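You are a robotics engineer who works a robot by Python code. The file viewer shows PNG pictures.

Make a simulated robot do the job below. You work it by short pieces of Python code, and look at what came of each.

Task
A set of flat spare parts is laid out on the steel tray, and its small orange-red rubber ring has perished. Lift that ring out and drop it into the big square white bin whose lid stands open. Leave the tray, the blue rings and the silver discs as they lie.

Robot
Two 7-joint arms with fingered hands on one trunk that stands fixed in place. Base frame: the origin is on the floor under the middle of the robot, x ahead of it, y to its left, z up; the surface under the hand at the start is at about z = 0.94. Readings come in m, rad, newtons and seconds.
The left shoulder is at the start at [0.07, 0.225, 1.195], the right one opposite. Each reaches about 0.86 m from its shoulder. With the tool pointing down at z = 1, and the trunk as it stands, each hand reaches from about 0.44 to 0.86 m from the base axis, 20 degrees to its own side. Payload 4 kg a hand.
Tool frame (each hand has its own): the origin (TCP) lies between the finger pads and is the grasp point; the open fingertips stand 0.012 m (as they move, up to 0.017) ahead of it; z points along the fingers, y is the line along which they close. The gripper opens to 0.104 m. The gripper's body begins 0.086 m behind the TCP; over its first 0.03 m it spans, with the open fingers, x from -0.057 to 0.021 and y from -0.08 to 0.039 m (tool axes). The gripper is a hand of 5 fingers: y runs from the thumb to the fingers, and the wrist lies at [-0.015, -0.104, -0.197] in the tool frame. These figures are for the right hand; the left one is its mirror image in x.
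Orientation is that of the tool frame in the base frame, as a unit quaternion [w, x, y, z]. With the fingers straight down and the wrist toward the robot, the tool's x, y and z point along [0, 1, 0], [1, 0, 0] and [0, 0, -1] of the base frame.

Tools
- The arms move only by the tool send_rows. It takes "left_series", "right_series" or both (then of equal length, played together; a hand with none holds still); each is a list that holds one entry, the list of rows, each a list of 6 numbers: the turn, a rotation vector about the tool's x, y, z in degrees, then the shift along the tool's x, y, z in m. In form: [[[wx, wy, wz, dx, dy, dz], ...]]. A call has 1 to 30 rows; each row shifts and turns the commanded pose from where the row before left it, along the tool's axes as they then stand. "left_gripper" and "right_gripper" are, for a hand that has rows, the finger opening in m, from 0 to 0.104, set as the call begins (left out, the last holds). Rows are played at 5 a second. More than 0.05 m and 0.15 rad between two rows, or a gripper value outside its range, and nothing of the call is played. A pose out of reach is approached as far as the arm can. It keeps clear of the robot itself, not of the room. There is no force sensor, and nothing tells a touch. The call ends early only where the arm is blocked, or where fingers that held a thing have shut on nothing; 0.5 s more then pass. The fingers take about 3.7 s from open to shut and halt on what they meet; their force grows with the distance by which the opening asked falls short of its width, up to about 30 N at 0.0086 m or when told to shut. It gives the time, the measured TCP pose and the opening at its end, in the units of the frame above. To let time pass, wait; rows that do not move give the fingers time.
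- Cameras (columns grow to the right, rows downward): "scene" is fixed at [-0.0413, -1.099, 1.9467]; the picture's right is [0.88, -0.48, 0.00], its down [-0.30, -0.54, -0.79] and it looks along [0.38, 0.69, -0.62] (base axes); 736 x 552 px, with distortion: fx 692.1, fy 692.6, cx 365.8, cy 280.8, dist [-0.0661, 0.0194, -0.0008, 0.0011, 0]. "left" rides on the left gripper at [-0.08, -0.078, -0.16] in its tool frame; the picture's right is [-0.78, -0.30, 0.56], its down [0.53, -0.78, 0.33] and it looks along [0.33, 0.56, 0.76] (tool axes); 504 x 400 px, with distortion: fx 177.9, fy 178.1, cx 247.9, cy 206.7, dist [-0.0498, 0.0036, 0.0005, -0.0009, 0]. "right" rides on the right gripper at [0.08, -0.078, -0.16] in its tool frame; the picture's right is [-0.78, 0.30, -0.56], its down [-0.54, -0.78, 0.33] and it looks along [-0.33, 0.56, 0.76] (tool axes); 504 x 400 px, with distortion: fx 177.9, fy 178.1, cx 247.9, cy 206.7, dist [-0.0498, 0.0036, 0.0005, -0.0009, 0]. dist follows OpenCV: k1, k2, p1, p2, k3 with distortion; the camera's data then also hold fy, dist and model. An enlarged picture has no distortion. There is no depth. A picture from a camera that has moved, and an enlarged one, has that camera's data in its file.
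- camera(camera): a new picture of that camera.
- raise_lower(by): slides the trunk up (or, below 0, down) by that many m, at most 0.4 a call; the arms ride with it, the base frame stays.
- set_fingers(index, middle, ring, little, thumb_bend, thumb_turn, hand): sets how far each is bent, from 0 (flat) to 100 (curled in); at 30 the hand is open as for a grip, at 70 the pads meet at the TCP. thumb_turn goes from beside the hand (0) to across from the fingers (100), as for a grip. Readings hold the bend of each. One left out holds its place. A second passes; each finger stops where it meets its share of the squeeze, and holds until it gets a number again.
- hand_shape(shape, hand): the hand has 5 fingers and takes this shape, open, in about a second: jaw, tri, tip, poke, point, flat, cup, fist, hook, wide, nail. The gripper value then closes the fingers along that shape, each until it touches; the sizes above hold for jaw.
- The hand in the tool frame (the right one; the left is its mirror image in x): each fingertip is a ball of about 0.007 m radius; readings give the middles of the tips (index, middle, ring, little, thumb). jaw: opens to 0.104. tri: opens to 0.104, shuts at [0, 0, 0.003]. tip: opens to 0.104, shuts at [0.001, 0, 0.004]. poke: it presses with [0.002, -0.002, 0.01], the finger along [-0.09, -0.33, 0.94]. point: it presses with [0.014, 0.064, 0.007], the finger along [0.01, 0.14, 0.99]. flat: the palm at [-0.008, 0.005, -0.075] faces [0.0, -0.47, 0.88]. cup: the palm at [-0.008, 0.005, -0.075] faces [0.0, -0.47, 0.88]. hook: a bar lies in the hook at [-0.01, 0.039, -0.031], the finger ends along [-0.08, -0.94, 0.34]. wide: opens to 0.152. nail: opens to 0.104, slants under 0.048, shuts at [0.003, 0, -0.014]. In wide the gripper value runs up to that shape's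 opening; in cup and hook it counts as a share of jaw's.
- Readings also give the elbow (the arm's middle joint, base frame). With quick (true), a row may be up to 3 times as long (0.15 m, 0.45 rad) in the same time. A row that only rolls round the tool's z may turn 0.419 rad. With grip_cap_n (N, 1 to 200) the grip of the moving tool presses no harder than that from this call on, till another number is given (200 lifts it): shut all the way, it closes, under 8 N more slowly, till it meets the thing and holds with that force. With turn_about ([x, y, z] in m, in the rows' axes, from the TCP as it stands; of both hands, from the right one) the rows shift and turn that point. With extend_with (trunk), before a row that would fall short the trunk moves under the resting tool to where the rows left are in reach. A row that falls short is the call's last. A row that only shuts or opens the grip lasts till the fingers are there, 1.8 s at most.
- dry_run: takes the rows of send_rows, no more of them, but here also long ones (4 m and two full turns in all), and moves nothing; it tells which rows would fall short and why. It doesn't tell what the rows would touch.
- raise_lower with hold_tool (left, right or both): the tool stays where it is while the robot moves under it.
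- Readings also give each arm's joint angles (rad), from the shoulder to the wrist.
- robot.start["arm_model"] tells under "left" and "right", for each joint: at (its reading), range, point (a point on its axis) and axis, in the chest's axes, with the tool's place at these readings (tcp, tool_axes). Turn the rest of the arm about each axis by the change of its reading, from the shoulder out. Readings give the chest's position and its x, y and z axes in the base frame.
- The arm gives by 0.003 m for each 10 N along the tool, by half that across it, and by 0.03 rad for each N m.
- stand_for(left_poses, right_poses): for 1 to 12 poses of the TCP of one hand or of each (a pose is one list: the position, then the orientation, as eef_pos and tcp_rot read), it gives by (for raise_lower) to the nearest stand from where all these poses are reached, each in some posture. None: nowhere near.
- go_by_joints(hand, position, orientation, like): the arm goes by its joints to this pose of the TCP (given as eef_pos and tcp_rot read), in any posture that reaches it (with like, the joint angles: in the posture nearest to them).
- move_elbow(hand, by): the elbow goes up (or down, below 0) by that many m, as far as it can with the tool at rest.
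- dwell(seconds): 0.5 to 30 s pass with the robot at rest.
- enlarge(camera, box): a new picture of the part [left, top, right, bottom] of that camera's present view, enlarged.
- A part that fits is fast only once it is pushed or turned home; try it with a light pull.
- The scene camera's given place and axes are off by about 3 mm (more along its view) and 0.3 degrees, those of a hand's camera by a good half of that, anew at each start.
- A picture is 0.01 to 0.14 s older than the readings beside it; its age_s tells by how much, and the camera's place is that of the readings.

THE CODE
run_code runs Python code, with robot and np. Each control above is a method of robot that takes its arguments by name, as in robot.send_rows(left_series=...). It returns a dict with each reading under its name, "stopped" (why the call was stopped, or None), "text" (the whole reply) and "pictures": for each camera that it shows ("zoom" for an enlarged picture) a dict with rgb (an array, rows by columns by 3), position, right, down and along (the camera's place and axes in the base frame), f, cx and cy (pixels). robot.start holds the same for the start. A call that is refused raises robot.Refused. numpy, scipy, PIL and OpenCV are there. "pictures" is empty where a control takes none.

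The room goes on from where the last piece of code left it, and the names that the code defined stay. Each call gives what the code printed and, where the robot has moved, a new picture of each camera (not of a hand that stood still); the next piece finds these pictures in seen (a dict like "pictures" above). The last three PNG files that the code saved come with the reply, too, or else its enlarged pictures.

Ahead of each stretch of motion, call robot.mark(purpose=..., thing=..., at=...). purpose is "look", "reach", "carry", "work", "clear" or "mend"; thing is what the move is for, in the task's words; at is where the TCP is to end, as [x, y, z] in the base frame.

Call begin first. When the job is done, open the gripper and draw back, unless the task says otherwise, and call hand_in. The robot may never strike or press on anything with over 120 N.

Request:
begin()

```text
The code runs in /workdir/runs/start0.
t: 0.0
left_eef_pos: [0.5497, 0.2544, 1.214]
left_tcp_rot: [0.0, 0.707, 0.707, 0.0]
left_gripper_width: 0.1035
left_shape: jaw
left_bend: [30.0, 30.0, 30.0, 30.0, 30.0, 97.0]
left_fingertips: [[-0.006, 0.0576, 0.0031], [0.0111, 0.0592, 0.0038], [0.0281, 0.0605, 0.0012], [0.0431, 0.0575, -0.0196], [-0.0006, -0.0587, 0.0019]]
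left_joint angles: [1.421, 0.7, -0.595, 1.775, 1.025, -2.011, 0.654]
left_elbow: [0.3277, 0.4272, 1.1742]
right_eef_pos: [0.576, -0.2023, 1.1361]
right_tcp_rot: [0.0, 0.707, 0.707, 0.0]
right_gripper_width: 0.1038
right_shape: jaw
right_bend: [30.0, 30.0, 30.0, 30.0, 30.0, 97.0]
right_fingertips: [[0.0061, 0.0583, 0.0033], [-0.0109, 0.0592, 0.0042], [-0.0274, 0.0592, 0.0004], [-0.0432, 0.0577, -0.019], [-0.0005, -0.0589, 0.0018]]
right_joint angles: [1.306, 0.66, -0.745, 1.822, 0.93, -1.847, 0.771]
right_elbow: [0.3344, -0.4167, 1.1378]
trunk travel left (down, up): [-0.69, 0.25]
chest position: [-0.0011, 0.0001, 1.1943]
chest axes: [[1.0, 0.0, -0.0002], [0.0, 1.0, 0.0], [0.0002, 0.0, 1.0]]
at 0 s; pictures: scene, right, left
```

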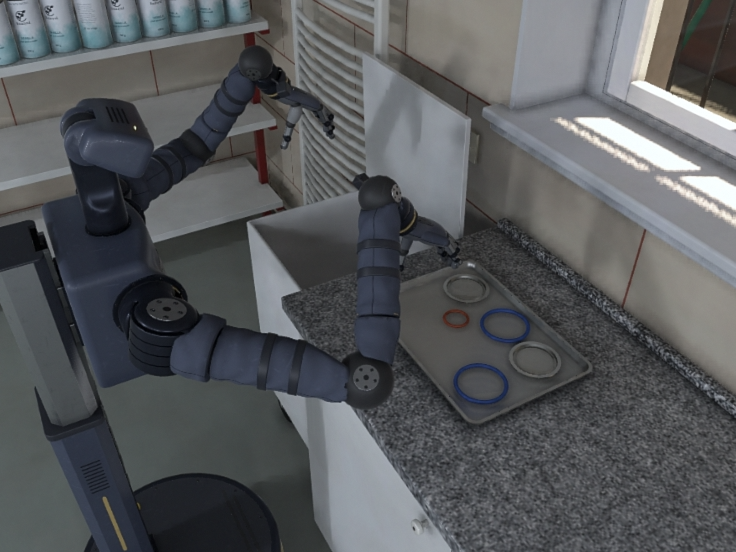

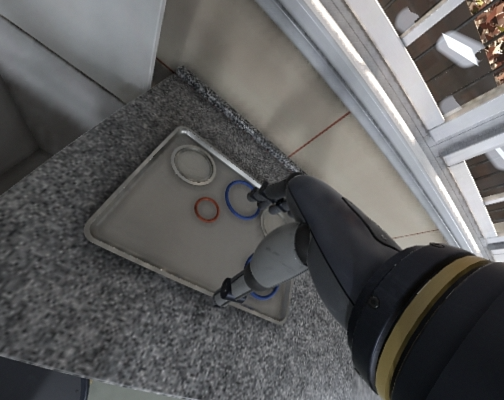

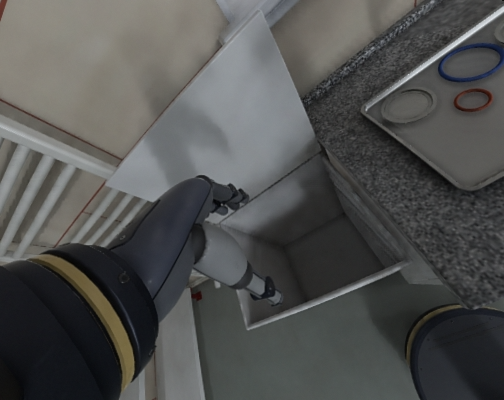

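```python
import numpy as np, cv2
from PIL import Image
S=robot.start
print(S.keys())
for k,p in S['pictures'].items():
    print(k,{a:(b if a!='rgb' else b.shape) for a,b in p.items()})
z1=robot.enlarge(camera='scene',box=[380,240,620,430])
z2=robot.enlarge(camera='right',box=[160,150,260,240])
z3=robot.enlarge(camera='left',box=[420,60,504,135])
for i,z in enumerate([z1,z2,z3]):
    p=z['pictures']['zoom']
    print({a:(b if a!='rgb' else b.shape) for a,b in p.items()})
    Image.fromarray(p['rgb']).save(f'z{i}.png')
print(S['arm_model'])
```

```text
dict_keys(['stopped', 'text', 't', 'left_eef_pos', 'left_tcp_rot', 'left_gripper_width', 'left_shape', 'left_bend', 'left_fingertips', 'left_joint angles', 'left_elbow', 'right_eef_pos', 'right_tcp_rot', 'right_gripper_width', 'right_shape', 'right_bend', 'right_fingertips', 'right_joint angles', 'right_elbow', 'trunk travel left (down, up)', 'chest position', 'chest axes', 'pictures', 'arm_model'])
scene {'position': array([-0.0413, -1.099 ,  1.9467]), 'right': array([ 0.8775, -0.4795,  0.    ]), 'down': array([-0.2952, -0.5402, -0.7881]), 'along': array([ 0.3779,  0.6916, -0.6156]), 'f': 692.1, 'cx': 365.8, 'cy': 280.8, 'fy': 692.6, 'dist': array([-0.0661,  0.0194, -0.0008,  0.0011,  0.    ]), 'model': 'radial', 'age_s': 0.112, 'rgb': (552, 736, 3)}
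right {'position': array([ 0.499 , -0.1224,  1.2953]), 'right': array([ 0.297 , -0.7766,  0.5557]), 'down': array([-0.7769, -0.5348, -0.3321]), 'along': array([ 0.5551, -0.3331, -0.7622]), 'f': 177.9, 'cx': 247.9, 'cy': 206.7, 'fy': 178.1, 'dist': array([-0.0498,  0.0036,  0.0005, -0.0009,  0.    ]), 'model': 'radial', 'age_s': 0.125, 'rgb': (400, 504, 3)}
left {'position': array([0.4714, 0.1744, 1.376 ]), 'right': array([-0.297 , -0.7766, -0.5556]), 'down': array([-0.7772,  0.5346, -0.3319]), 'along': array([ 0.5548,  0.3333, -0.7624]), 'f': 177.9, 'cx': 247.9, 'cy': 206.7, 'fy': 178.1, 'dist': array([-0.0498,  0.0036,  0.0005, -0.0009,  0.    ]), 'model': 'radial', 'age_s': 0.131, 'rgb': (400, 504, 3)}
{'position': array([-0.0413, -1.099 ,  1.9467]), 'right': array([ 0.8775, -0.4795,  0.    ]), 'down': array([-0.2952, -0.5402, -0.7881]), 'along': array([ 0.3779,  0.6916, -0.6156]), 'f': 1984.9, 'cx': -20.9, 'cy': 117.5, 'age_s': 0.112, 'rgb': (550, 736, 3)}
{'position': array([ 0.499 , -0.1224,  1.2953]), 'right': array([ 0.297 , -0.7766,  0.5557]), 'down': array([-0.7769, -0.5348, -0.3321]), 'along': array([ 0.5551, -0.3331, -0.7622]), 'f': 770.0, 'cx': 418.6, 'cy': 249.5, 'age_s': 0.125, 'rgb': (396, 504, 3)}
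{'position': array([0.4714, 0.1744, 1.376 ]), 'right': array([-0.297 , -0.7766, -0.5556]), 'down': array([-0.7772,  0.5346, -0.3319]), 'along': array([ 0.5548,  0.3333, -0.7624]), 'f': 744.0, 'cx': -754.8, 'cy': 714.0, 'age_s': 0.131, 'rgb': (396, 504, 3)}
{'left': {'at': [1.42, 0.70075, -0.59498, 1.7757, 1.02503, -2.0101, 0.65415], 'range': [[-1.15192, 2.96706], [-0.40143, 2.56563], [-2.56563, 2.56563], [0.03491, 2.51327], [-2.86234, 2.86234], [-2.00713, 2.00713], [-3.00197, 3.00197]], 'point': [[0.0698, 0.155, 0.0001], [0.0698, 0.225, 0.0001], [0.1446, 0.2888, -0.0113], [0.3288, 0.4292, -0.0225], [0.3771, 0.3854, 0.055], [0.444, 0.2694, 0.2177], [0.4771, 0.2694, 0.1738]], 'axis': [[0.0, -1.0, 0.0], [0.15, 0.0, 0.9887], [-0.7558, -0.6447, 0.1146], [0.4439, -0.6331, -0.6342], [-0.3177, 0.5506, -0.772], [-0.4858, -0.7937, -0.3662], [-0.6019, 0.0, 0.7986]], 'slides': [False, False, False, False, False, False, False], 'tcp': [0.5485, 0.2544, 0.0205], 'tool_axes': [[-0.0001, 1.0, 0.0], [1.0, 0.0001, 0.0001], [0.0001, 0.0, -1.0]]}, 'right': {'at': [1.30463, 0.66043, -0.74578, 1.82143, 0.93096, -1.84586, 0.77126], 'range': [[-1.15192, 2.96706], [-0.40143, 2.56563], [-2.56563, 2.56563], [0.03491, 2.51327], [-2.86234, 2.86234], [-2.00713, 2.00713], [-3.00197, 3.00197]], 'point': [[0.0698, -0.155, 0.0001], [0.0698, -0.225, 0.0001], [0.1452, -0.2858, -0.0205], [0.3331, -0.4168, -0.0564], [0.3892, -0.3594, 0.0052], [0.4708, -0.2179, 0.1385], [0.5039, -0.2179, 0.0946]], 'axis': [[0.0, -1.0, 0.0], [-0.2628, 0.0, -0.9649], [0.762, -0.6135, -0.2075], [-0.2565, -0.5801, 0.7731], [0.3872, 0.6712, 0.6321], [0.5572, -0.7166, 0.4196], [0.6018, 0.0004, -0.7986]], 'slides': [False, False, False, False, False, False, False], 'tcp': [0.5753, -0.2029, -0.0588], 'tool_axes': [[-0.0008, 1.0, -0.0001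], [1.0, 0.0008, 0.0], [0.0, -0.0001, -1.0]]}}
at 0 s; pictures: z0.png, z1.png, z2.png
```

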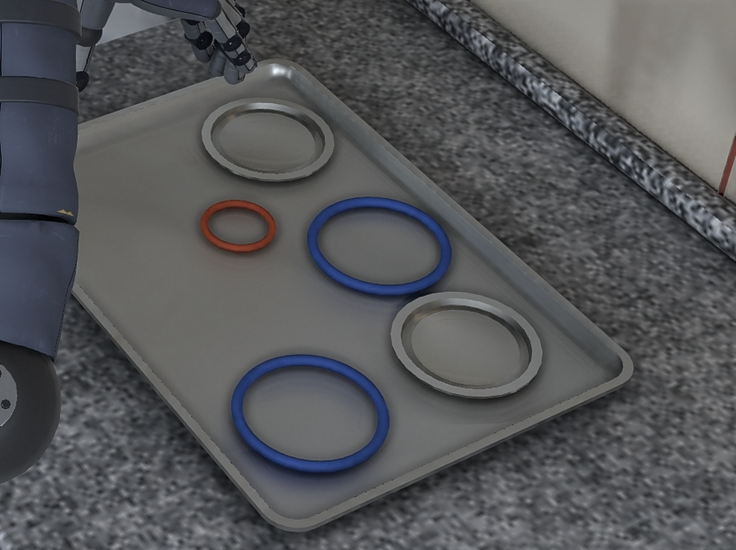

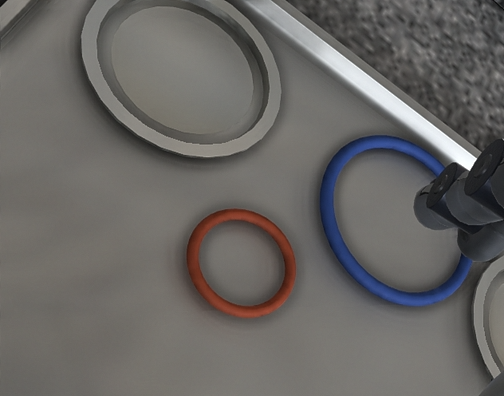

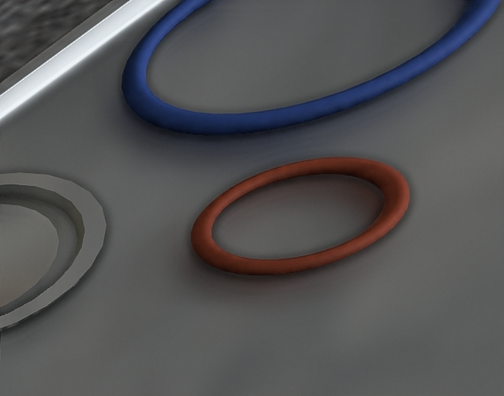

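```python
from scipy.optimize import least_squares
from scipy.spatial.transform import Rotation as Rot
Z=[z['pictures']['zoom'] for z in (z1,z2,z3)]
def ray(p,u,v):
    if 'dist' in p:
        K=np.array([[p['f'],0,p['cx']],[0,p.get('fy',p['f']),p['cy']],[0,0,1]])
        x,y=cv2.undistortPoints(np.array([[[u,v]]],float),K,np.array(p['dist']))[0,0]
    else:
        x=(u-p['cx'])/p['f'];y=(v-p['cy'])/p['f']
    d=x*p['right']+y*p['down']+p['along']
    return np.array(p['position']),d/np.linalg.norm(d)
def proj(p,X):
    X=np.atleast_2d(X)-p['position']
    c=np.stack([X@p['right'],X@p['down'],X@p['along']],1)
    K=np.array([[p['f'],0,p['cx']],[0,p.get('fy',p['f']),p['cy']],[0,0,1]])
    return cv2.projectPoints(c,np.zeros(3),np.zeros(3),K,np.array(p.get('dist',np.zeros(5)),float))[0][:,0]
def tri(rs):
    A=np.zeros((3,3));b=np.zeros(3)
    for o,d in rs:
        M=np.eye(3)-np.outer(d,d);A+=M;b+=M@o
    X=np.linalg.solve(A,b)
    return X,[float(np.linalg.norm(np.cross(X-o,d))) for o,d in rs]
def onz(p,u,v,z):
    o,d=ray(p,u,v);return o+d*(z-o[2])/d[2]
def redmask(p):
    im=p['rgb'].astype(float)
    return ((im[...,0]>1.45*im[...,1])&(im[...,0]>1.5*im[...,2])&(im[...,0]>45)).astype(np.uint8)
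def contours(p):
    m=redmask(p)
    cs,h=cv2.findContours(m,cv2.RETR_CCOMP,cv2.CHAIN_APPROX_NONE)
    cs=sorted(cs,key=cv2.contourArea,reverse=True)
    return cs[0][:,0].astype(float),cs[1][:,0].astype(float)
rs=[]
for p in Z:
    o,i=contours(p)
    eo=cv2.fitEllipse(o.astype(np.float32));ei=cv2.fitEllipse(i.astype(np.float32))
    print(eo,ei)
    rs.append(ray(p,*((np.array(eo[0])+ei[0])/2)))
X,e=tri(rs);print(X,e)
for a,b in [(0,1),(0,2),(1,2)]: print(tri([rs[a],rs[b]]))
def circ(P):
    A=np.c_[2*P[:,:2],np.ones(len(P))];s=np.linalg.lstsq(A,(P[:,:2]**2).sum(1),rcond=None)[0]
    return s[:2],np.sqrt(s[2]+s[0]**2+s[1]**2)
for p in Z:
    for c in contours(p):
        P=np.array([onz(p,u,v,X[2]) for u,v in c]);
        print(circ(P), cv2.fitEllipse((P[:,:2]*1000).astype(np.float32)))
p=Z[0]
for n,pts in dict(silver=[(202,135),(268,101),(335,143),(270,181)],blue=[(307,238),(370,197),(452,252),(385,296)],silver2=[(390,335),(455,293),(543,352),(475,397)],blue2=[(232,405),(305,354),(390,420),(315,473)]).items():
    print(n,circ(np.array([onz(p,u,v,X[2]) for u,v in pts])))
for uv in [(283,60),(635,372),(295,530)]: print(onz(p,*uv,X[2]+0.012))
sc=S['pictures']['scene'];L=S['pictures']['left'];Rr=S['pictures']['right']
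print('bin near-left corner',tri([ray(sc,248,222),ray(L,247,329)]))
print('lid top left',tri([ray(sc,364,55),ray(L,106,184)]))
print('lid top right',tri([ray(sc,470,119),ray(L,262,11)]))
b1=robot.enlarge(camera='scene',box=[220,30,520,330])['pictures']['zoom']
b2=robot.enlarge(camera='left',box=[190,120,450,350])['pictures']['zoom']
Image.fromarray(b1['rgb']).save('b1.png');Image.fromarray(b2['rgb']).save('b2.png')
```

```text
((237.83572387695312, 225.9863739013672), (51.939720153808594, 75.64214324951172), 96.87767028808594) ((237.8514862060547, 225.9302520751953), (36.31772994995117, 61.37837600708008), 95.9068374633789)
((240.78289794921875, 262.87957763671875), (102.06262969970703, 114.97086334228516), 134.21279907226562) ((241.32884216308594, 262.7865295410156), (80.0290756225586, 92.83197021484375), 133.28536987304688)
((301.21533203125, 214.99679565429688), (105.8707504272461, 222.19436645507812), 76.20337677001953) ((299.2315368652344, 215.0465850830078), (81.00971984863281, 178.1277313232422), 75.97492980957031)
[ 0.68248362 -0.18760707  0.94704508] [0.001175492220680541, 0.0017890018282617005, 0.0014869234571329452]
(array([ 0.68394528, -0.1862862 ,  0.94417189]), [0.0004153923712165834, 0.0004153923712165846])
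(array([ 0.68208006, -0.18897061,  0.94727215]), [0.0007193434511713697, 0.0007193434511710657])
(array([ 0.68016521, -0.18488943,  0.95247943]), [0.00012625562783408003, 0.0001262556278340646])
(array([ 0.68157619, -0.18863194]), np.float64(0.029658182852660798)) ((681.5781860351562, -188.62738037109375), (57.31417465209961, 60.86817169189453), 142.92025756835938)
(array([ 0.68149073, -0.18877021]), np.float64(0.02212538268374669)) ((681.4976806640625, -188.78758239746094), (42.53532028198242, 46.531375885009766), 55.5117301940918)
(array([ 0.6839928 , -0.18646691]), np.float64(0.028921929446372795)) ((683.99755859375, -186.4656219482422), (57.47936248779297, 58.20013427734375), 79.49789428710938)
(array([ 0.68374175, -0.18642641]), np.float64(0.023006959183696763)) ((683.7363891601562, -186.43006896972656), (45.627357482910156, 46.42524337768555), 172.45376586914062)
(array([ 0.68416423, -0.18887465]), np.float64(0.029017361563260943)) ((684.1666259765625, -188.8709716796875), (57.242286682128906, 58.59116744995117), 46.06019592285156)
(array([ 0.6841039, -0.1888682]), np.float64(0.02264078993346354)) ((684.0933227539062, -188.85946655273438), (44.730892181396484, 46.06788635253906), 160.70187377929688)
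silver (array([ 0.76295737, -0.11356917]), np.float64(0.05260868000906806))
blue (array([ 0.76257497, -0.25845356]), np.float64(0.05518843960470847))
silver2 (array([ 0.75179824, -0.3727641 ]), np.float64(0.05317676139610206))
blue2 (array([ 0.6148847 , -0.37358495]), np.float64(0.05490667064358075))
[ 0.82644449 -0.0429241   0.95904508]
[ 0.82696063 -0.45968872  0.95904508]
[ 0.53681872 -0.46155521  0.95904508]
bin near-left corner (array([0.47550672, 0.56763643, 0.8298286 ]), [0.0018107870192503037, 0.001810787019250518])
lid top left (array([0.86281515, 0.56614672, 1.26288744]), [0.0004284655254851468, 0.00042846552548489816])
lid top right (array([0.87131043, 0.07575317, 1.26368173]), [0.004322055418646124, 0.004322055418646331])
at 0 s; pictures: b1.png, b2.png
```

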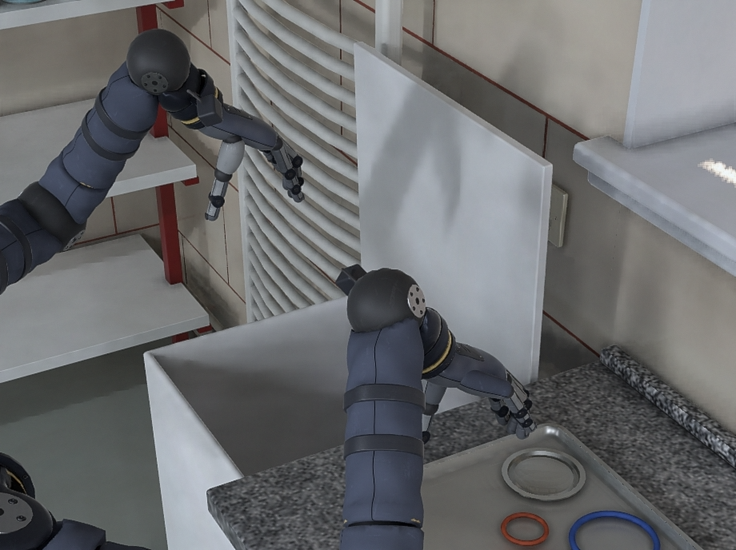

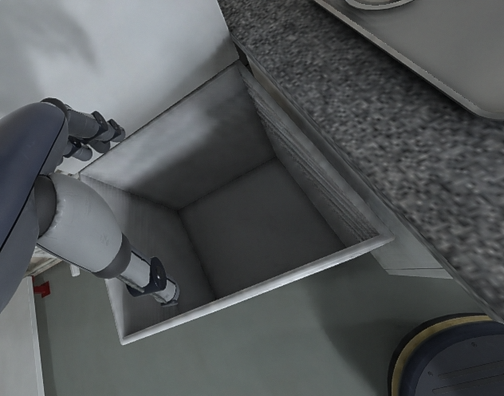

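```python
for uv in [(122,343),(392,238),(241,60),(80,172)]: print(onz(b2,*uv,0.83))
print('counter',onz(b1,208,491,0.94),onz(b1,600,360,0.94),onz(b2,232,30,0.94),onz(b2,500,320,0.94))
def Rq(q): return Rot.from_quat([q[1],q[2],q[3],q[0]])
def qR(R): q=R.as_quat(); return [q[3],q[0],q[1],q[2]]
Rdown=Rot.from_matrix(np.array([[0,1,0],[1,0,0],[0,0,-1]]).T)
def yaw(a): return Rot.from_euler('z',a,degrees=True)*Rdown
def rows_from(p0,R0,poses):
    rows=[];p=np.array(p0,float);R=R0
    for q,Q in poses:
        rows.append([float(v) for v in np.r_[(R.inv()*Q).as_rotvec(degrees=True),R.inv().apply(np.array(q)-p)]])
        p=np.array(q,float);R=Q
    return rows
p0=S['right_eef_pos'];R0=Rq(S['right_tcp_rot'])
for a,b,end in [(20,60,[0.66,0.2,1.0]),(30,75,[0.65,0.22,1.0]),(0,45,[0.66,0.2,1.0])]:
    rows=rows_from(p0,R0,[([0.66,-0.196,0.98],yaw(a)),([0.66,-0.196,0.935],yaw(a)),([0.66,-0.196,1.02],yaw(a)),(end,yaw(b))])
    print(robot.dry_run(right_series=[rows])['text'])
```

```text
[0.47614533 0.56574216 0.83      ]
[0.47672453 0.07968901 0.83      ]
[0.88253598 0.07376854 0.83      ]
[0.88291566 0.56185658 0.83      ]
counter [0.3781032  0.06934062 0.94      ] [0.99414792 0.07313271 0.94      ] [0.86929725 0.0719885  0.94      ] [0.38758756 0.07607807 0.94      ]
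right hand would fall short: row 4 (row 4: the arm would meet the robot's body; short by 0.006 m and 0.017 rad; no clear posture reaches the last pose from here; it does with the tool turned by [0.07, -0.244, 0.0] rad about the base axes; with extend_with the robot looks for a place from which the rows are in reach)
right fingertips at the last pose, as now bent (base frame): [[0.683, 0.253, 0.997], [0.698, 0.245, 0.996], [0.713, 0.237, 1.0], [0.725, 0.227, 1.019], [0.63, 0.148, 0.998]]
right hand would fall short: row 4 (row 4: the arm would meet the robot's body; short by 0.039 m and 0.07 rad; no clear posture reaches the last pose from here; it does with the tool turned by [0.262, -0.454, 0.0] rad about the base axes; with extend_with the robot looks for a place from which the rows are in reach)
right fingertips at the last pose, as now bent (base frame): [[0.658, 0.277, 0.997], [0.675, 0.274, 0.996], [0.691, 0.269, 1.0], [0.705, 0.263, 1.019], [0.634, 0.163, 0.998]]
every row is in reach
right fingertips at the last pose, as now bent (base frame): [[0.696, 0.245, 0.997], [0.709, 0.234, 0.996], [0.721, 0.221, 1.0], [0.73, 0.209, 1.019], [0.617, 0.158, 0.998]]
at 0 s; pictures: scene
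```

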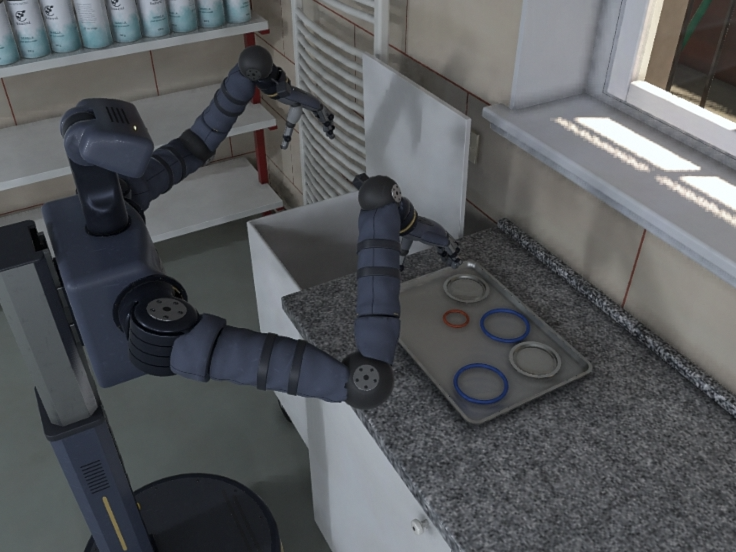

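```python
C=np.array([0.6835,-0.187,0.946])
G=np.array([C[0]-0.026,C[1]-0.003,0.975])
robot.mark(purpose='reach',thing='small orange-red rubber ring',at=[float(G[0]),float(G[1]),0.935])
r=robot.hand_shape(shape='nail',hand='right');print(r['text'])
cmdp=np.array(r['right_eef_pos']);cmdR=Rdown
n=10
s=[0.5-0.5*np.cos(np.pi*(i+1)/n) for i in range(n)]
poses=[]
for t in s:
    txy=1-(1-t)**1.5
    q=np.r_[cmdp[:2]+(G[:2]-cmdp[:2])*txy,cmdp[2]+(G[2]-cmdp[2])*t]
    poses.append((q,Rdown))
r=robot.send_rows(right_series=[rows_from(cmdp,cmdR,poses)],right_gripper=0.018);print(r['text'])
cmdp=G.copy()
```

```text
t: 0.9
left_eef_pos: [0.5496, 0.2544, 1.2141]
left_tcp_rot: [0.0, 0.707, 0.707, 0.0]
left_gripper_width: 0.1035
left_shape: jaw
left_bend: [30.0, 30.0, 30.0, 30.0, 30.0, 97.0]
left_fingertips: [[-0.006, 0.0576, 0.0031], [0.0111, 0.0592, 0.0038], [0.0281, 0.0605, 0.0012], [0.0431, 0.0575, -0.0196], [-0.0006, -0.0587, 0.0019]]
left_joint angles: [1.421, 0.7, -0.595, 1.775, 1.025, -2.011, 0.654]
left_elbow: [0.3277, 0.4272, 1.1742]
right_eef_pos: [0.5759, -0.2024, 1.1361]
right_tcp_rot: [0.0, 0.707, 0.707, 0.0]
right_gripper_width: 0.1028
right_shape: nail
right_bend: [31.0, 90.0, 92.0, 92.0, 30.0, 97.0]
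right_fingertips: [[0.0007, 0.0577, 0.0033], [-0.0092, -0.0033, -0.0416], [-0.0249, -0.0078, -0.0497], [-0.0372, -0.0081, -0.0563], [-0.0005, -0.0589, 0.0018]]
right_joint angles: [1.304, 0.661, -0.745, 1.822, 0.93, -1.847, 0.771]
right_elbow: [0.3344, -0.4167, 1.1378]
trunk travel left (down, up): [-0.69, 0.25]
chest position: [-0.0011, 0.0001, 1.1943]
chest axes: [[1.0, 0.0, -0.0001], [0.0, 1.0, 0.0], [0.0001, 0.0, 1.0]]
t: 3.3
left_eef_pos: [0.5499, 0.2545, 1.2139]
left_tcp_rot: [0.0, 0.707, 0.707, 0.0]
left_gripper_width: 0.1035
left_shape: jaw
left_bend: [30.0, 30.0, 30.0, 30.0, 30.0, 97.0]
left_fingertips: [[-0.006, 0.0576, 0.0031], [0.0111, 0.0592, 0.0038], [0.0281, 0.0605, 0.0012], [0.0431, 0.0575, -0.0196], [-0.0006, -0.0587, 0.0019]]
left_joint angles: [1.421, 0.7, -0.595, 1.775, 1.025, -2.011, 0.653]
left_elbow: [0.3277, 0.4272, 1.1742]
right_eef_pos: [0.6572, -0.1903, 0.9749]
right_tcp_rot: [-0.001, 0.707, 0.707, 0.0]
right_gripper_width: 0.0177
right_shape: nail
right_bend: [72.0, 93.0, 95.0, 96.0, 50.0, 100.0]
right_fingertips: [[0.003, 0.0161, -0.0134], [-0.0089, -0.004, -0.0475], [-0.0253, -0.0072, -0.055], [-0.0363, -0.0085, -0.0619], [0.0029, -0.0165, -0.0155]]
right_joint angles: [1.105, 0.595, -0.929, 1.555, 0.726, -1.422, 0.723]
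right_elbow: [0.3269, -0.3965, 1.0789]
right joints allow a turn about the tool's z of: [2.094, -1.92]
trunk travel left (down, up): [-0.69, 0.25]
chest position: [-0.0011, 0.0001, 1.194]
chest axes: [[1.0, 0.0, -0.0002], [0.0, 1.0, 0.0], [0.0002, 0.0, 1.0]]
at 3 s; pictures: scene, right
```

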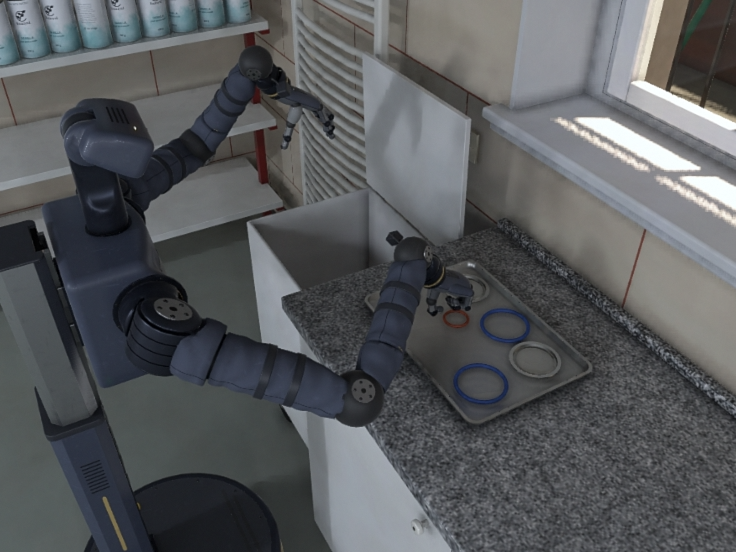

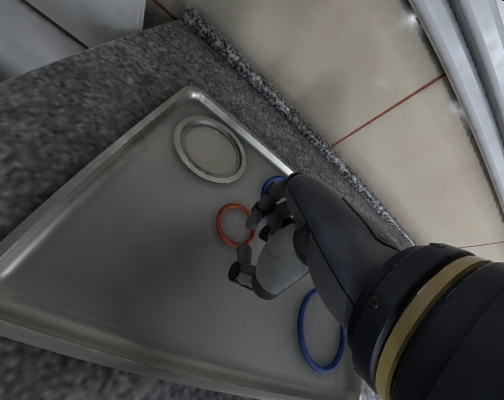

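```python
h1=robot.enlarge(camera='right',box=[195,190,305,295])['pictures']['zoom']
h2=robot.enlarge(camera='scene',box=[395,255,515,345])['pictures']['zoom']
def tipsW(r):
    return np.array(r['right_eef_pos'])+Rq(r['right_tcp_rot']).apply(np.array(r['right_fingertips']))
T=tipsW(r);print(T)
th=np.linspace(0,2*np.pi,60)
def ringpts(C,R): return np.c_[C[0]+R*np.cos(th),C[1]+R*np.sin(th),np.full(60,C[2])]
for n,p in (('h1',h1),('h2',h2)):
    im=p['rgb'].copy()
    for u,v in proj(p,ringpts(C,0.026)): cv2.circle(im,(int(round(u)),int(round(v))),1,(0,255,0),-1)
    for u,v in proj(p,T[[0,4]]): cv2.circle(im,(int(round(u)),int(round(v))),2,(255,255,0),-1)
    Image.fromarray(im).save(n+'.png')
def fit(ps,x0):
    D=[]
    for p in ps:
        m=redmask(p);m=cv2.morphologyEx(m,cv2.MORPH_OPEN,np.ones((3,3),np.uint8))
        v,u=np.nonzero(m);idx=np.random.RandomState(0).choice(len(u),min(len(u),900),replace=False)
        D.append((p['position'],np.array([ray(p,u[i],v[i])[1] for i in idx])))
    def res(x):
        out=[]
        for o,d in D:
            P=o+d*((x[2]-o[2])/d[:,2])[:,None]
            out.append(np.hypot(P[:,0]-x[0],P[:,1]-x[1])-x[3])
        return np.concatenate(out)
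    return least_squares(res,x0,loss='soft_l1',f_scale=0.005).x
x0=np.r_[C,0.026]
print(fit([Z[1],h1],x0),fit([h2,h1],x0),fit([Z[2],h1],x0),fit(Z+[h1],x0),sep='\n')
```

```text
[[ 0.67331894 -0.18731894  0.98828144]
 [ 0.65326718 -0.19926718  1.02239297]
 [ 0.65007778 -0.21567778  1.02987429]
 [ 0.64878753 -0.22668753  1.03676056]
 [ 0.64072194 -0.18742194  0.99042741]]
[ 0.68154018 -0.18539117  0.95142069  0.02561219]
[ 0.68406643 -0.18763809  0.94476392  0.02615452]
[ 0.6816377  -0.18502792  0.95171959  0.02558132]
[ 0.68418141 -0.18797883  0.94668216  0.02639565]
at 3 s; pictures: h1.png, h2.png
```

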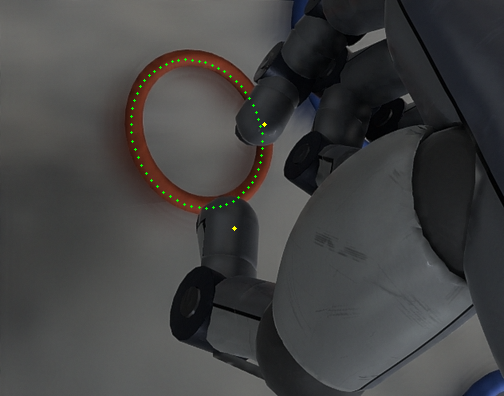

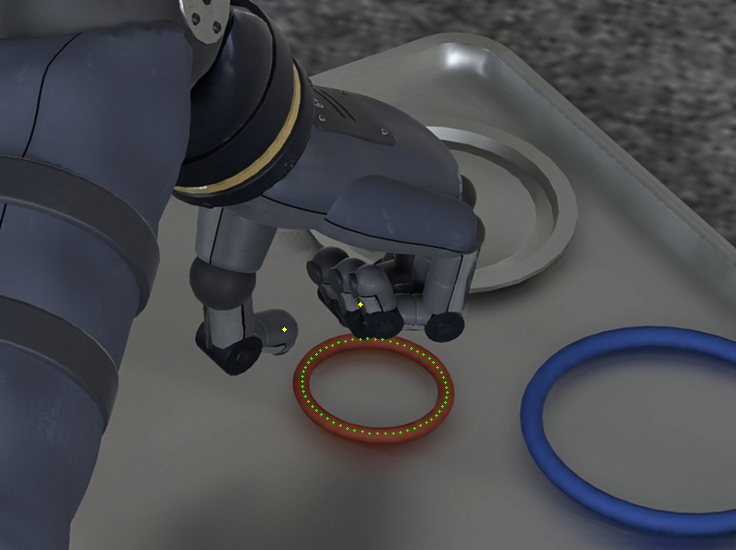

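```python
g1=robot.enlarge(camera='right',box=[270,275,380,385])['pictures']['zoom']
g2=robot.enlarge(camera='left',box=[420,60,504,135])['pictures']['zoom']
g3=robot.enlarge(camera='right',box=[215,205,285,275])['pictures']['zoom']
im=g2['rgb'].copy()
for u,v in proj(g2,T[[0,4]]): cv2.circle(im,(int(round(u)),int(round(v))),2,(255,255,0),-1)
Image.fromarray(im).save('g2.png')
Image.fromarray(np.clip(g3['rgb']*1.7,0,255).astype(np.uint8)).save('g3.png')
# counter height by plane sweep between views
cur=robot.camera(camera='right')['pictures']['right']
def ortho(p,z,x0,x1,y0,y1,st=0.001):
    xs,ys=np.meshgrid(np.arange(x0,x1,st),np.arange(y0,y1,st))
    uv=proj(p,np.c_[xs.ravel(),ys.ravel(),np.full(xs.size,z)]).astype(np.float32)
    g=cv2.cvtColor(p['rgb'],cv2.COLOR_RGB2GRAY).astype(np.float32)
    o=cv2.remap(g,uv[:,0].reshape(xs.shape),uv[:,1].reshape(xs.shape),cv2.INTER_CUBIC)
    return cv2.GaussianBlur(o,(0,0),1.2)-cv2.GaussianBlur(o,(0,0),8)
views=[Rr,cur,L,sc]
obs=[]
for cx,cy in [(0.45,0.02),(0.52,0.02),(0.6,0.02),(0.66,0.02),(0.72,0.02),(0.8,0.02),(0.88,0.01),(0.9,-0.08),(0.9,-0.16),(0.48,-0.08),(0.48,-0.16),(0.48,-0.24),(0.48,-0.32),(0.48,-0.4),(0.43,-0.24)]:
    h=0.028;ref=ortho(Rr,0.94,cx-h,cx+h,cy-h,cy+h)
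    line=[];o={0:proj(Rr,[cx,cy,0.94])[0]}
    for k in (1,2,3):
        H=h+0.012
        im=ortho(views[k],0.94,cx-H,cx+H,cy-H,cy+H)
        m=cv2.matchTemplate(im,ref,cv2.TM_CCOEFF_NORMED)
        j,i=np.unravel_index(m.argmax(),m.shape)
        if m.max()>0.5 and 0<i<m.shape[1]-1 and 0<j<m.shape[0]-1:
            di=0.5*(m[j,i-1]-m[j,i+1])/(m[j,i-1]-2*m[j,i]+m[j,i+1]);dj=0.5*(m[j-1,i]-m[j+1,i])/(m[j-1,i]-2*m[j,i]+m[j+1,i])
            line.append((k,round(float(i+di-12),1),round(float(j+dj-12),1),round(float(m.max()),2)))
            o[k]=proj(views[k],[cx+(i+di-12)/1000,cy+(j+dj-12)/1000,0.94])[0]
    print(cx,cy,line)
    if len(o)>1: obs.append(((cx,cy),o))
```

```text
0.45 0.02 []
0.52 0.02 [(2, 1.5, -5.6, 0.89), (3, -2.7, -2.3, 0.86)]
0.6 0.02 [(2, 0.9, -5.3, 0.96)]
0.66 0.02 [(1, -0.3, -1.6, 0.55), (2, 0.5, -5.1, 0.95)]
0.72 0.02 [(1, -0.3, -1.7, 0.95), (2, 0.1, -4.9, 0.96), (3, -3.0, -1.9, 0.8)]
0.8 0.02 [(1, -0.7, -1.8, 0.97), (2, -0.7, -4.7, 0.95)]
0.88 0.01 [(1, -1.2, -1.7, 0.94), (2, -1.0, -4.3, 0.93), (3, -2.7, -1.8, 0.93)]
0.9 -0.08 [(1, -1.2, -1.4, 0.92), (2, -0.7, -3.7, 0.93), (3, -2.1, -2.1, 0.92)]
0.9 -0.16 [(1, -1.1, -1.1, 0.93), (2, -0.0, -3.5, 0.92), (3, -2.1, -2.7, 0.92)]
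0.48 -0.08 [(3, -2.9, -1.8, 0.65)]
0.48 -0.16 []
0.48 -0.24 []
0.48 -0.32 [(3, -2.7, -2.4, 0.9)]
0.48 -0.4 [(3, -2.8, -2.7, 0.95)]
0.43 -0.24 []
at 3 s; pictures: g2.png, g3.png
```

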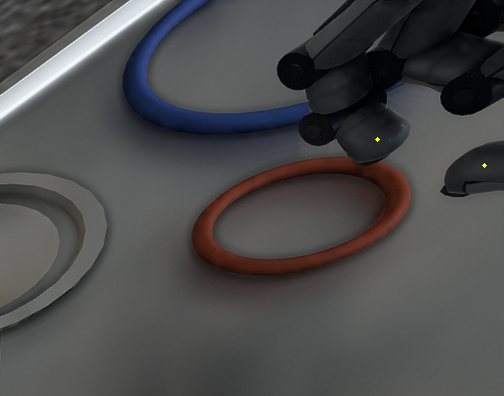

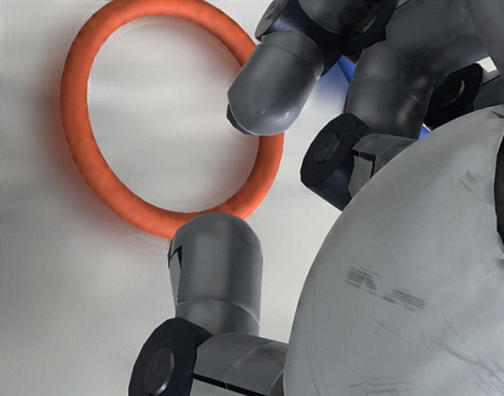

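```python
def adj(p,e):
    M=np.stack([p['right'],p['down'],p['along']],1)
    M2=M@Rot.from_rotvec(e[:3]).as_matrix()
    q=dict(p);q['right'],q['down'],q['along']=M2.T;q['position']=p['position']+M@e[3:]
    return q
def ringcentre_uv(p,z=0.947):
    m=redmask(p);m=cv2.morphologyEx(m,cv2.MORPH_OPEN,np.ones((3,3),np.uint8))
    v,u=np.nonzero(m);P=np.array([onz(p,a,b,z) for a,b in zip(u,v)])
    d=P[:,:2]-C[:2];ang=np.arctan2(d[:,1],d[:,0]);rad=np.hypot(*d.T)
    pts=[]
    for a in np.linspace(-np.pi,np.pi,48,endpoint=False):
        k=np.abs((ang-a+np.pi)%(2*np.pi)-np.pi)<0.06
        if k.sum()>5 and np.ptp(rad[k])>0.0053:
            rm=(rad[k].max()+rad[k].min())/2;pts.append(C[:2]+rm*np.array([np.cos(a),np.sin(a)]))
    c,R=circ(np.array(pts));print(c,R,len(pts))
    return proj(p,np.r_[c,z])[0]
ro=[(Z[1],0),(h1,0),(Z[2],1),(h2,2)]
ruv=[ringcentre_uv(p) for p,_ in ro]
cam=[0,0,1,2]
def res(x):
    E=x[:18].reshape(3,6);zc=x[18];Cc=x[19:22];P=x[22:].reshape(-1,2)
    out=[]
    for k,s in enumerate((0.6,0.6,1)):
        out+=list(E[k,:3]/(np.radians(0.2)*s))+list(E[k,3:]/(np.array([0.002,0.002,0.003])*s))
    V=[adj(views[k],E[cam[k]]) for k in range(4)]
    for (c,o),q in zip(obs,P):
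        for k,uv in o.items(): out+=list((proj(V[k],np.r_[q,zc])[0]-uv)/0.15)
    for (p,k),uv in zip(ro,ruv): out+=list((proj(adj(p,E[k]),Cc)[0]-uv)/0.6)
    return np.array(out)
x0=np.r_[np.zeros(18),0.94,C,np.ravel([c for c,o in obs])]
sol=least_squares(res,x0,x_scale=1e-3)
sd=np.sqrt(np.diag(np.linalg.inv(sol.jac.T@sol.jac)))
print(sol.cost,sol.x[:18].reshape(3,6).round(4),sol.x[18:22],sd[18:22])
```

```text
[ 0.68389846 -0.1864502 ] 0.0259803993855777 48
[ 0.68398864 -0.18713488] 0.025985780725484985 38
[ 0.68419402 -0.18884049] 0.025815713210431936 48
[ 0.68106329 -0.1898471 ] 0.02590512842219152 48
24.723597022374513 [[-0.0027  0.0057 -0.0009  0.0013  0.0008  0.0025]
 [ 0.0034  0.0008  0.0012 -0.0023  0.0017  0.0005]
 [-0.0004  0.0023  0.0007  0.0015  0.0017 -0.0036]] [ 0.93691475  0.68669485 -0.19193095  0.9426804 ] [0.00130554 0.00107069 0.00093471 0.00127107]
at 3 s; pictures: none, as the robot has not moved
```

```python
E=sol.x[:18].reshape(3,6)
print(proj(g3,T[[0,4]]),proj(adj(g3,E[0]),T[[0,4]]))
print(proj(h2,T[[4]]),proj(adj(h2,E[2]),T[[4]]))
def res2(x):
    E=x[:18].reshape(3,6)
    a=(proj(adj(g3,E[0]),T[[0,4]])-np.array([[264,98],[216,259]])).ravel()/2.5
    b=(proj(adj(h2,E[2]),T[[4]])-np.array([[277,331]])).ravel()/2.5
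    return np.r_[res(x),a,b]
sol2=least_squares(res2,sol.x,x_scale=1e-3)
sd=np.sqrt(np.diag(np.linalg.inv(sol2.jac.T@sol2.jac)))
print(sol2.cost,sol2.x[:18].reshape(3,6).round(4),sol2.x[18:22],sd[18:22],sol2.fun[-6:])
E=sol2.x[:18].reshape(3,6)
```

```text
[[270.9591184  102.65225306]
 [224.66155165 259.36527952]] [[258.43989164  97.0343897 ]
 [210.52770673 255.60496155]]
[[283.67390682 328.56373149]] [[268.72623012 321.19082272]]
30.659863725370116 [[-0.0028  0.0058 -0.0011  0.0004 -0.      0.0003]
 [ 0.0034  0.0002  0.0013 -0.0033  0.0026 -0.0003]
 [ 0.0002  0.0017  0.0009  0.0008  0.0006 -0.0017]] [ 0.93871894  0.68562474 -0.18997378  0.94436683] [0.0007454  0.00048628 0.0004198  0.00073234] [-0.38286058  0.85062725  0.10855652 -0.79155398 -1.24553105 -1.62653533]
at 3 s; pictures: none, as the robot has not moved
```

```python
C=sol2.x[19:22].copy()
print('index nail',tri([ray(adj(g3,E[0]),236,128),ray(adj(g2,E[1]),368,163)]))
print('thumb nail',tri([ray(adj(h2,E[2]),290,348),ray(adj(g2,E[1]),442,193)]))
G2=np.array([C[0]-0.026,C[1]-0.003,0.9355])
robot.mark(purpose='reach',thing='small orange-red rubber ring',at=[float(v) for v in G2])
poses=[(np.r_[cmdp[:2]+(G2[:2]-cmdp[:2])*f,z],Rdown) for f,z in [(0.4,0.967),(0.8,0.957),(1,0.948),(1,0.942),(1,0.938),(1,G2[2])]]
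r=robot.send_rows(right_series=[rows_from(cmdp,cmdR,poses)]);cmdp=G2.copy()
def show(r): print({k:v for k,v in r.items() if k.startswith('right') or k in('stopped','t')})
show(r)
def look():
    out=[]
    for n,c,b in (('a','right',[200,185,300,280]),('b','scene',[405,280,505,355]),('c','left',[440,70,504,130])):
        p=robot.enlarge(camera=c,box=b)['pictures']['zoom'];out.append(p)
        Image.fromarray((255*(p['rgb']/255)**0.7).astype(np.uint8)).save(n+'.png')
    return out
V=look()
```

```text
index nail (array([ 0.67417183, -0.1918461 ,  0.97232235]), [5.272441444754126e-05, 5.272441444758755e-05])
thumb nail (array([ 0.64707027, -0.18701101,  0.97645518]), [0.0018041761340037896, 0.001804176134003551])
{'stopped': None, 't': 4.9, 'right_eef_pos': [0.6595, -0.1939, 0.9378], 'right_tcp_rot': [0.0, 0.707, 0.707, 0.002], 'right_gripper_width': 0.0181, 'right_shape': 'nail', 'right_bend': [73.0, 93.0, 95.0, 96.0, 50.0, 100.0], 'right_fingertips': [[0.003, 0.0161, -0.0134], [-0.0089, -0.004, -0.0475], [-0.0253, -0.0072, -0.055], [-0.0363, -0.0085, -0.0619], [0.0029, -0.0165, -0.0155]], 'right_joint angles': [1.038, 0.599, -0.941, 1.532, 0.682, -1.342, 0.724], 'right_elbow': [0.318, -0.3967, 1.0633], "right joints allow a turn about the tool's z of": [1.92, -1.745]}
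at 5 s; pictures: scene, right, a.png, b.png, c.png
```

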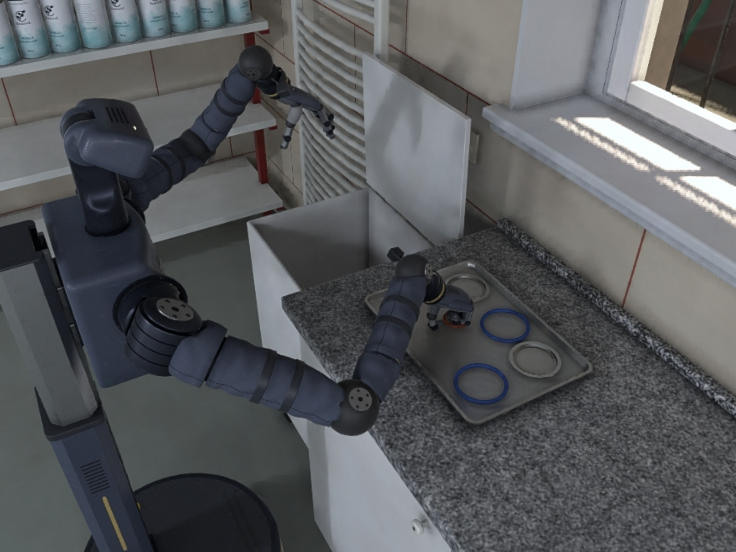

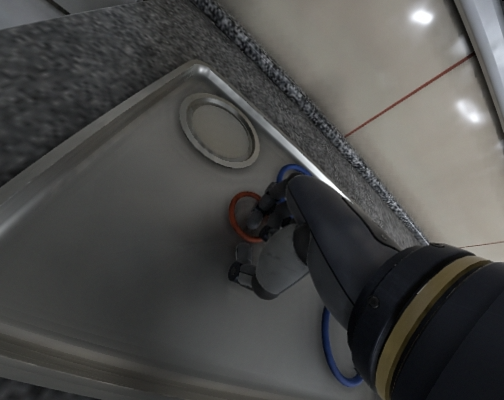

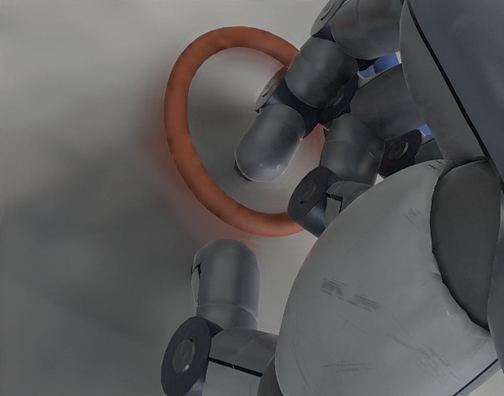

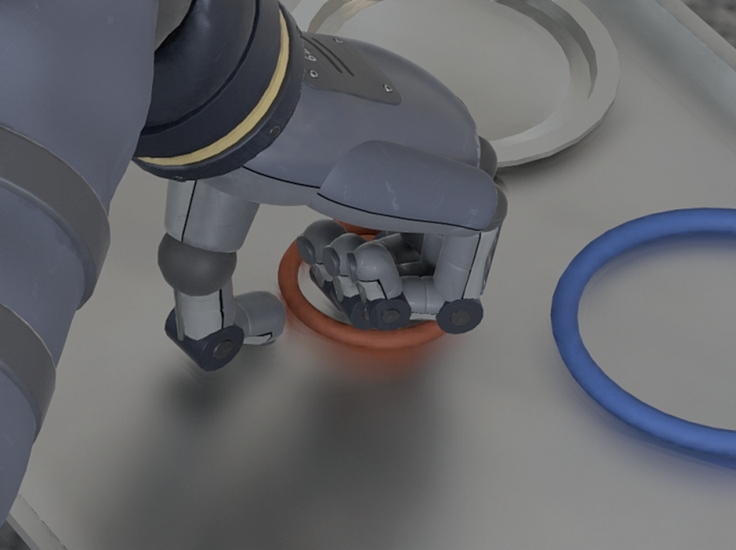

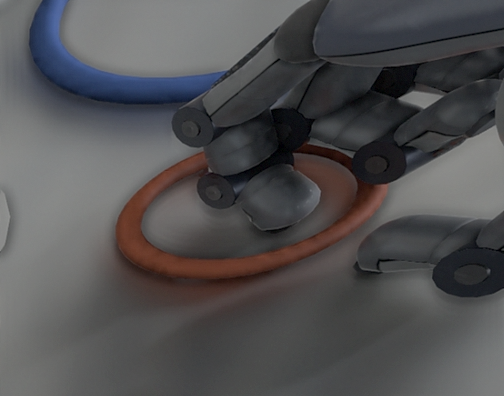

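```python
G3=cmdp+[0,0,0.001]
robot.mark(purpose='reach',thing='small orange-red rubber ring',at=[float(v) for v in G3])
r=robot.send_rows(right_series=[rows_from(cmdp,cmdR,[(G3,Rdown)]*6)],right_gripper=0.0,grip_cap_n=5);cmdp=G3.copy()
show(r);V=look()
```

```text
{'stopped': None, 't': 7.2, 'right_eef_pos': [0.6589, -0.1932, 0.938], 'right_tcp_rot': [0.0, 0.707, 0.707, 0.0], 'right_gripper_width': 0.0015, 'right_shape': 'nail', 'right_bend': [76.0, 100.0, 100.0, 100.0, 50.0, 100.0], 'right_fingertips': [[0.0041, 0.0065, -0.0138], [-0.0089, -0.0029, -0.0566], [-0.0244, -0.0064, -0.063], [-0.0369, -0.0068, -0.0692], [0.0032, -0.0113, -0.0156]], 'right_joint angles': [1.038, 0.599, -0.941, 1.538, 0.684, -1.347, 0.726], 'right_elbow': [0.3213, -0.4009, 1.0611], "right joints allow a turn about the tool's z of": [1.92, -1.745]}
at 7 s; pictures: scene, right, a.png, b.png, c.png
```

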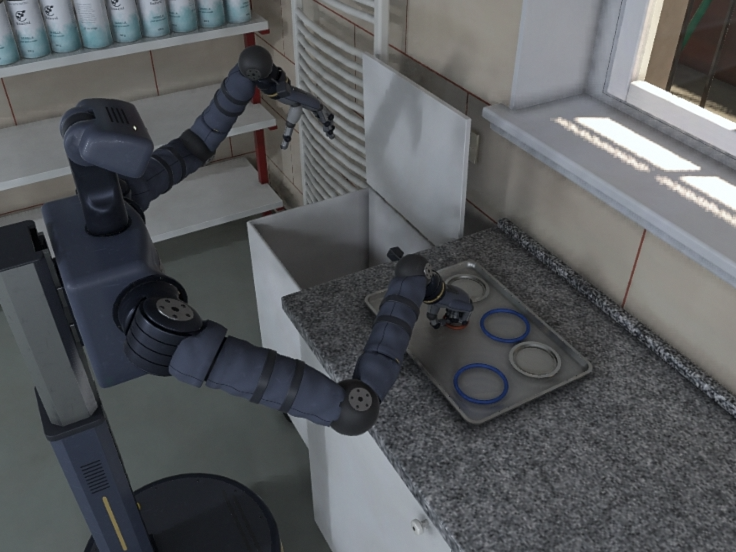

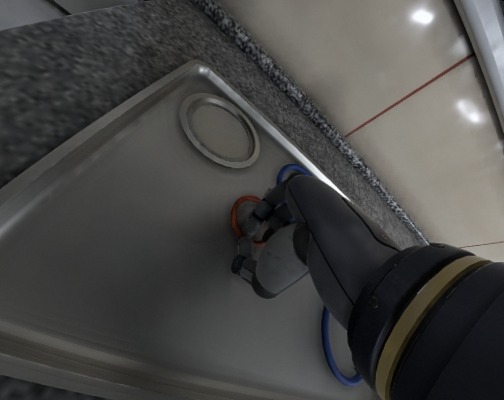

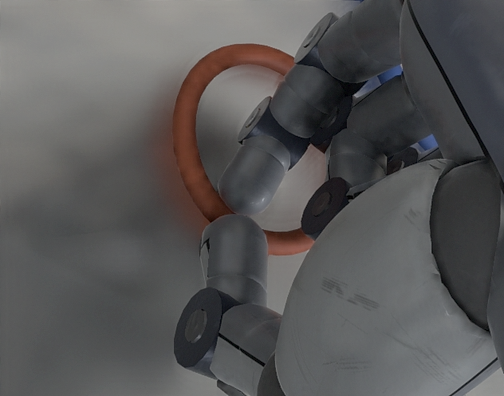

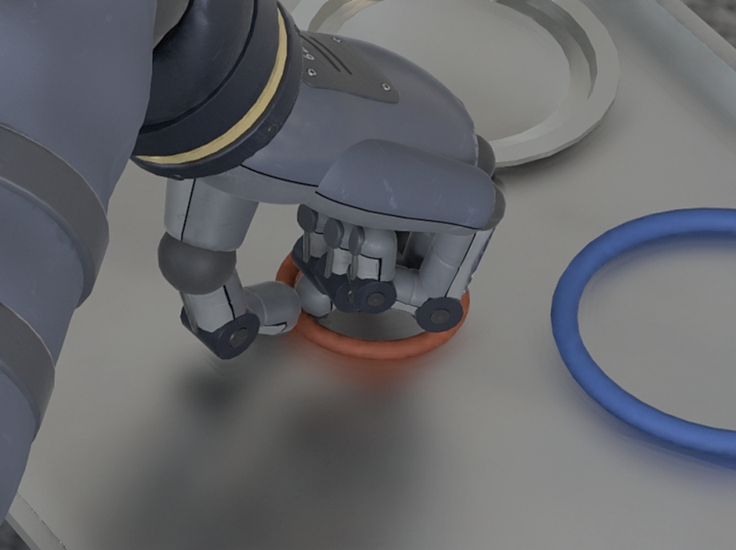

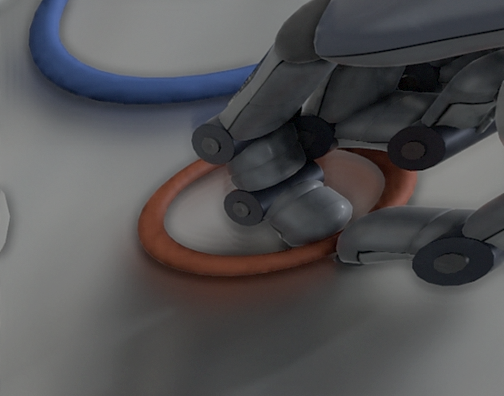

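```python
G4=cmdp+[0,0,0.048]
robot.mark(purpose='carry',thing='small orange-red rubber ring',at=[float(v) for v in G4])
r=robot.send_rows(right_series=[[[0,0,0,0,0,-0.008]]*6]);cmdp=G4.copy()
show(r);V=look()
```

```text
{'stopped': None, 't': 8.7, 'right_eef_pos': [0.6595, -0.1934, 0.9841], 'right_tcp_rot': [0.0, 0.707, 0.707, 0.0], 'right_gripper_width': 0.0006, 'right_shape': 'nail', 'right_bend': [76.0, 100.0, 100.0, 100.0, 50.0, 100.0], 'right_fingertips': [[0.004, 0.0057, -0.0133], [-0.0081, -0.0031, -0.0566], [-0.0251, -0.0048, -0.064], [-0.0372, -0.0069, -0.0687], [0.0028, -0.01, -0.0149]], 'right_joint angles': [1.114, 0.592, -0.908, 1.548, 0.731, -1.44, 0.703], 'right_elbow': [0.3282, -0.3936, 1.0834], "right joints allow a turn about the tool's z of": [1.92, -1.92]}
at 9 s; pictures: scene, right, a.png, b.png, c.png
```

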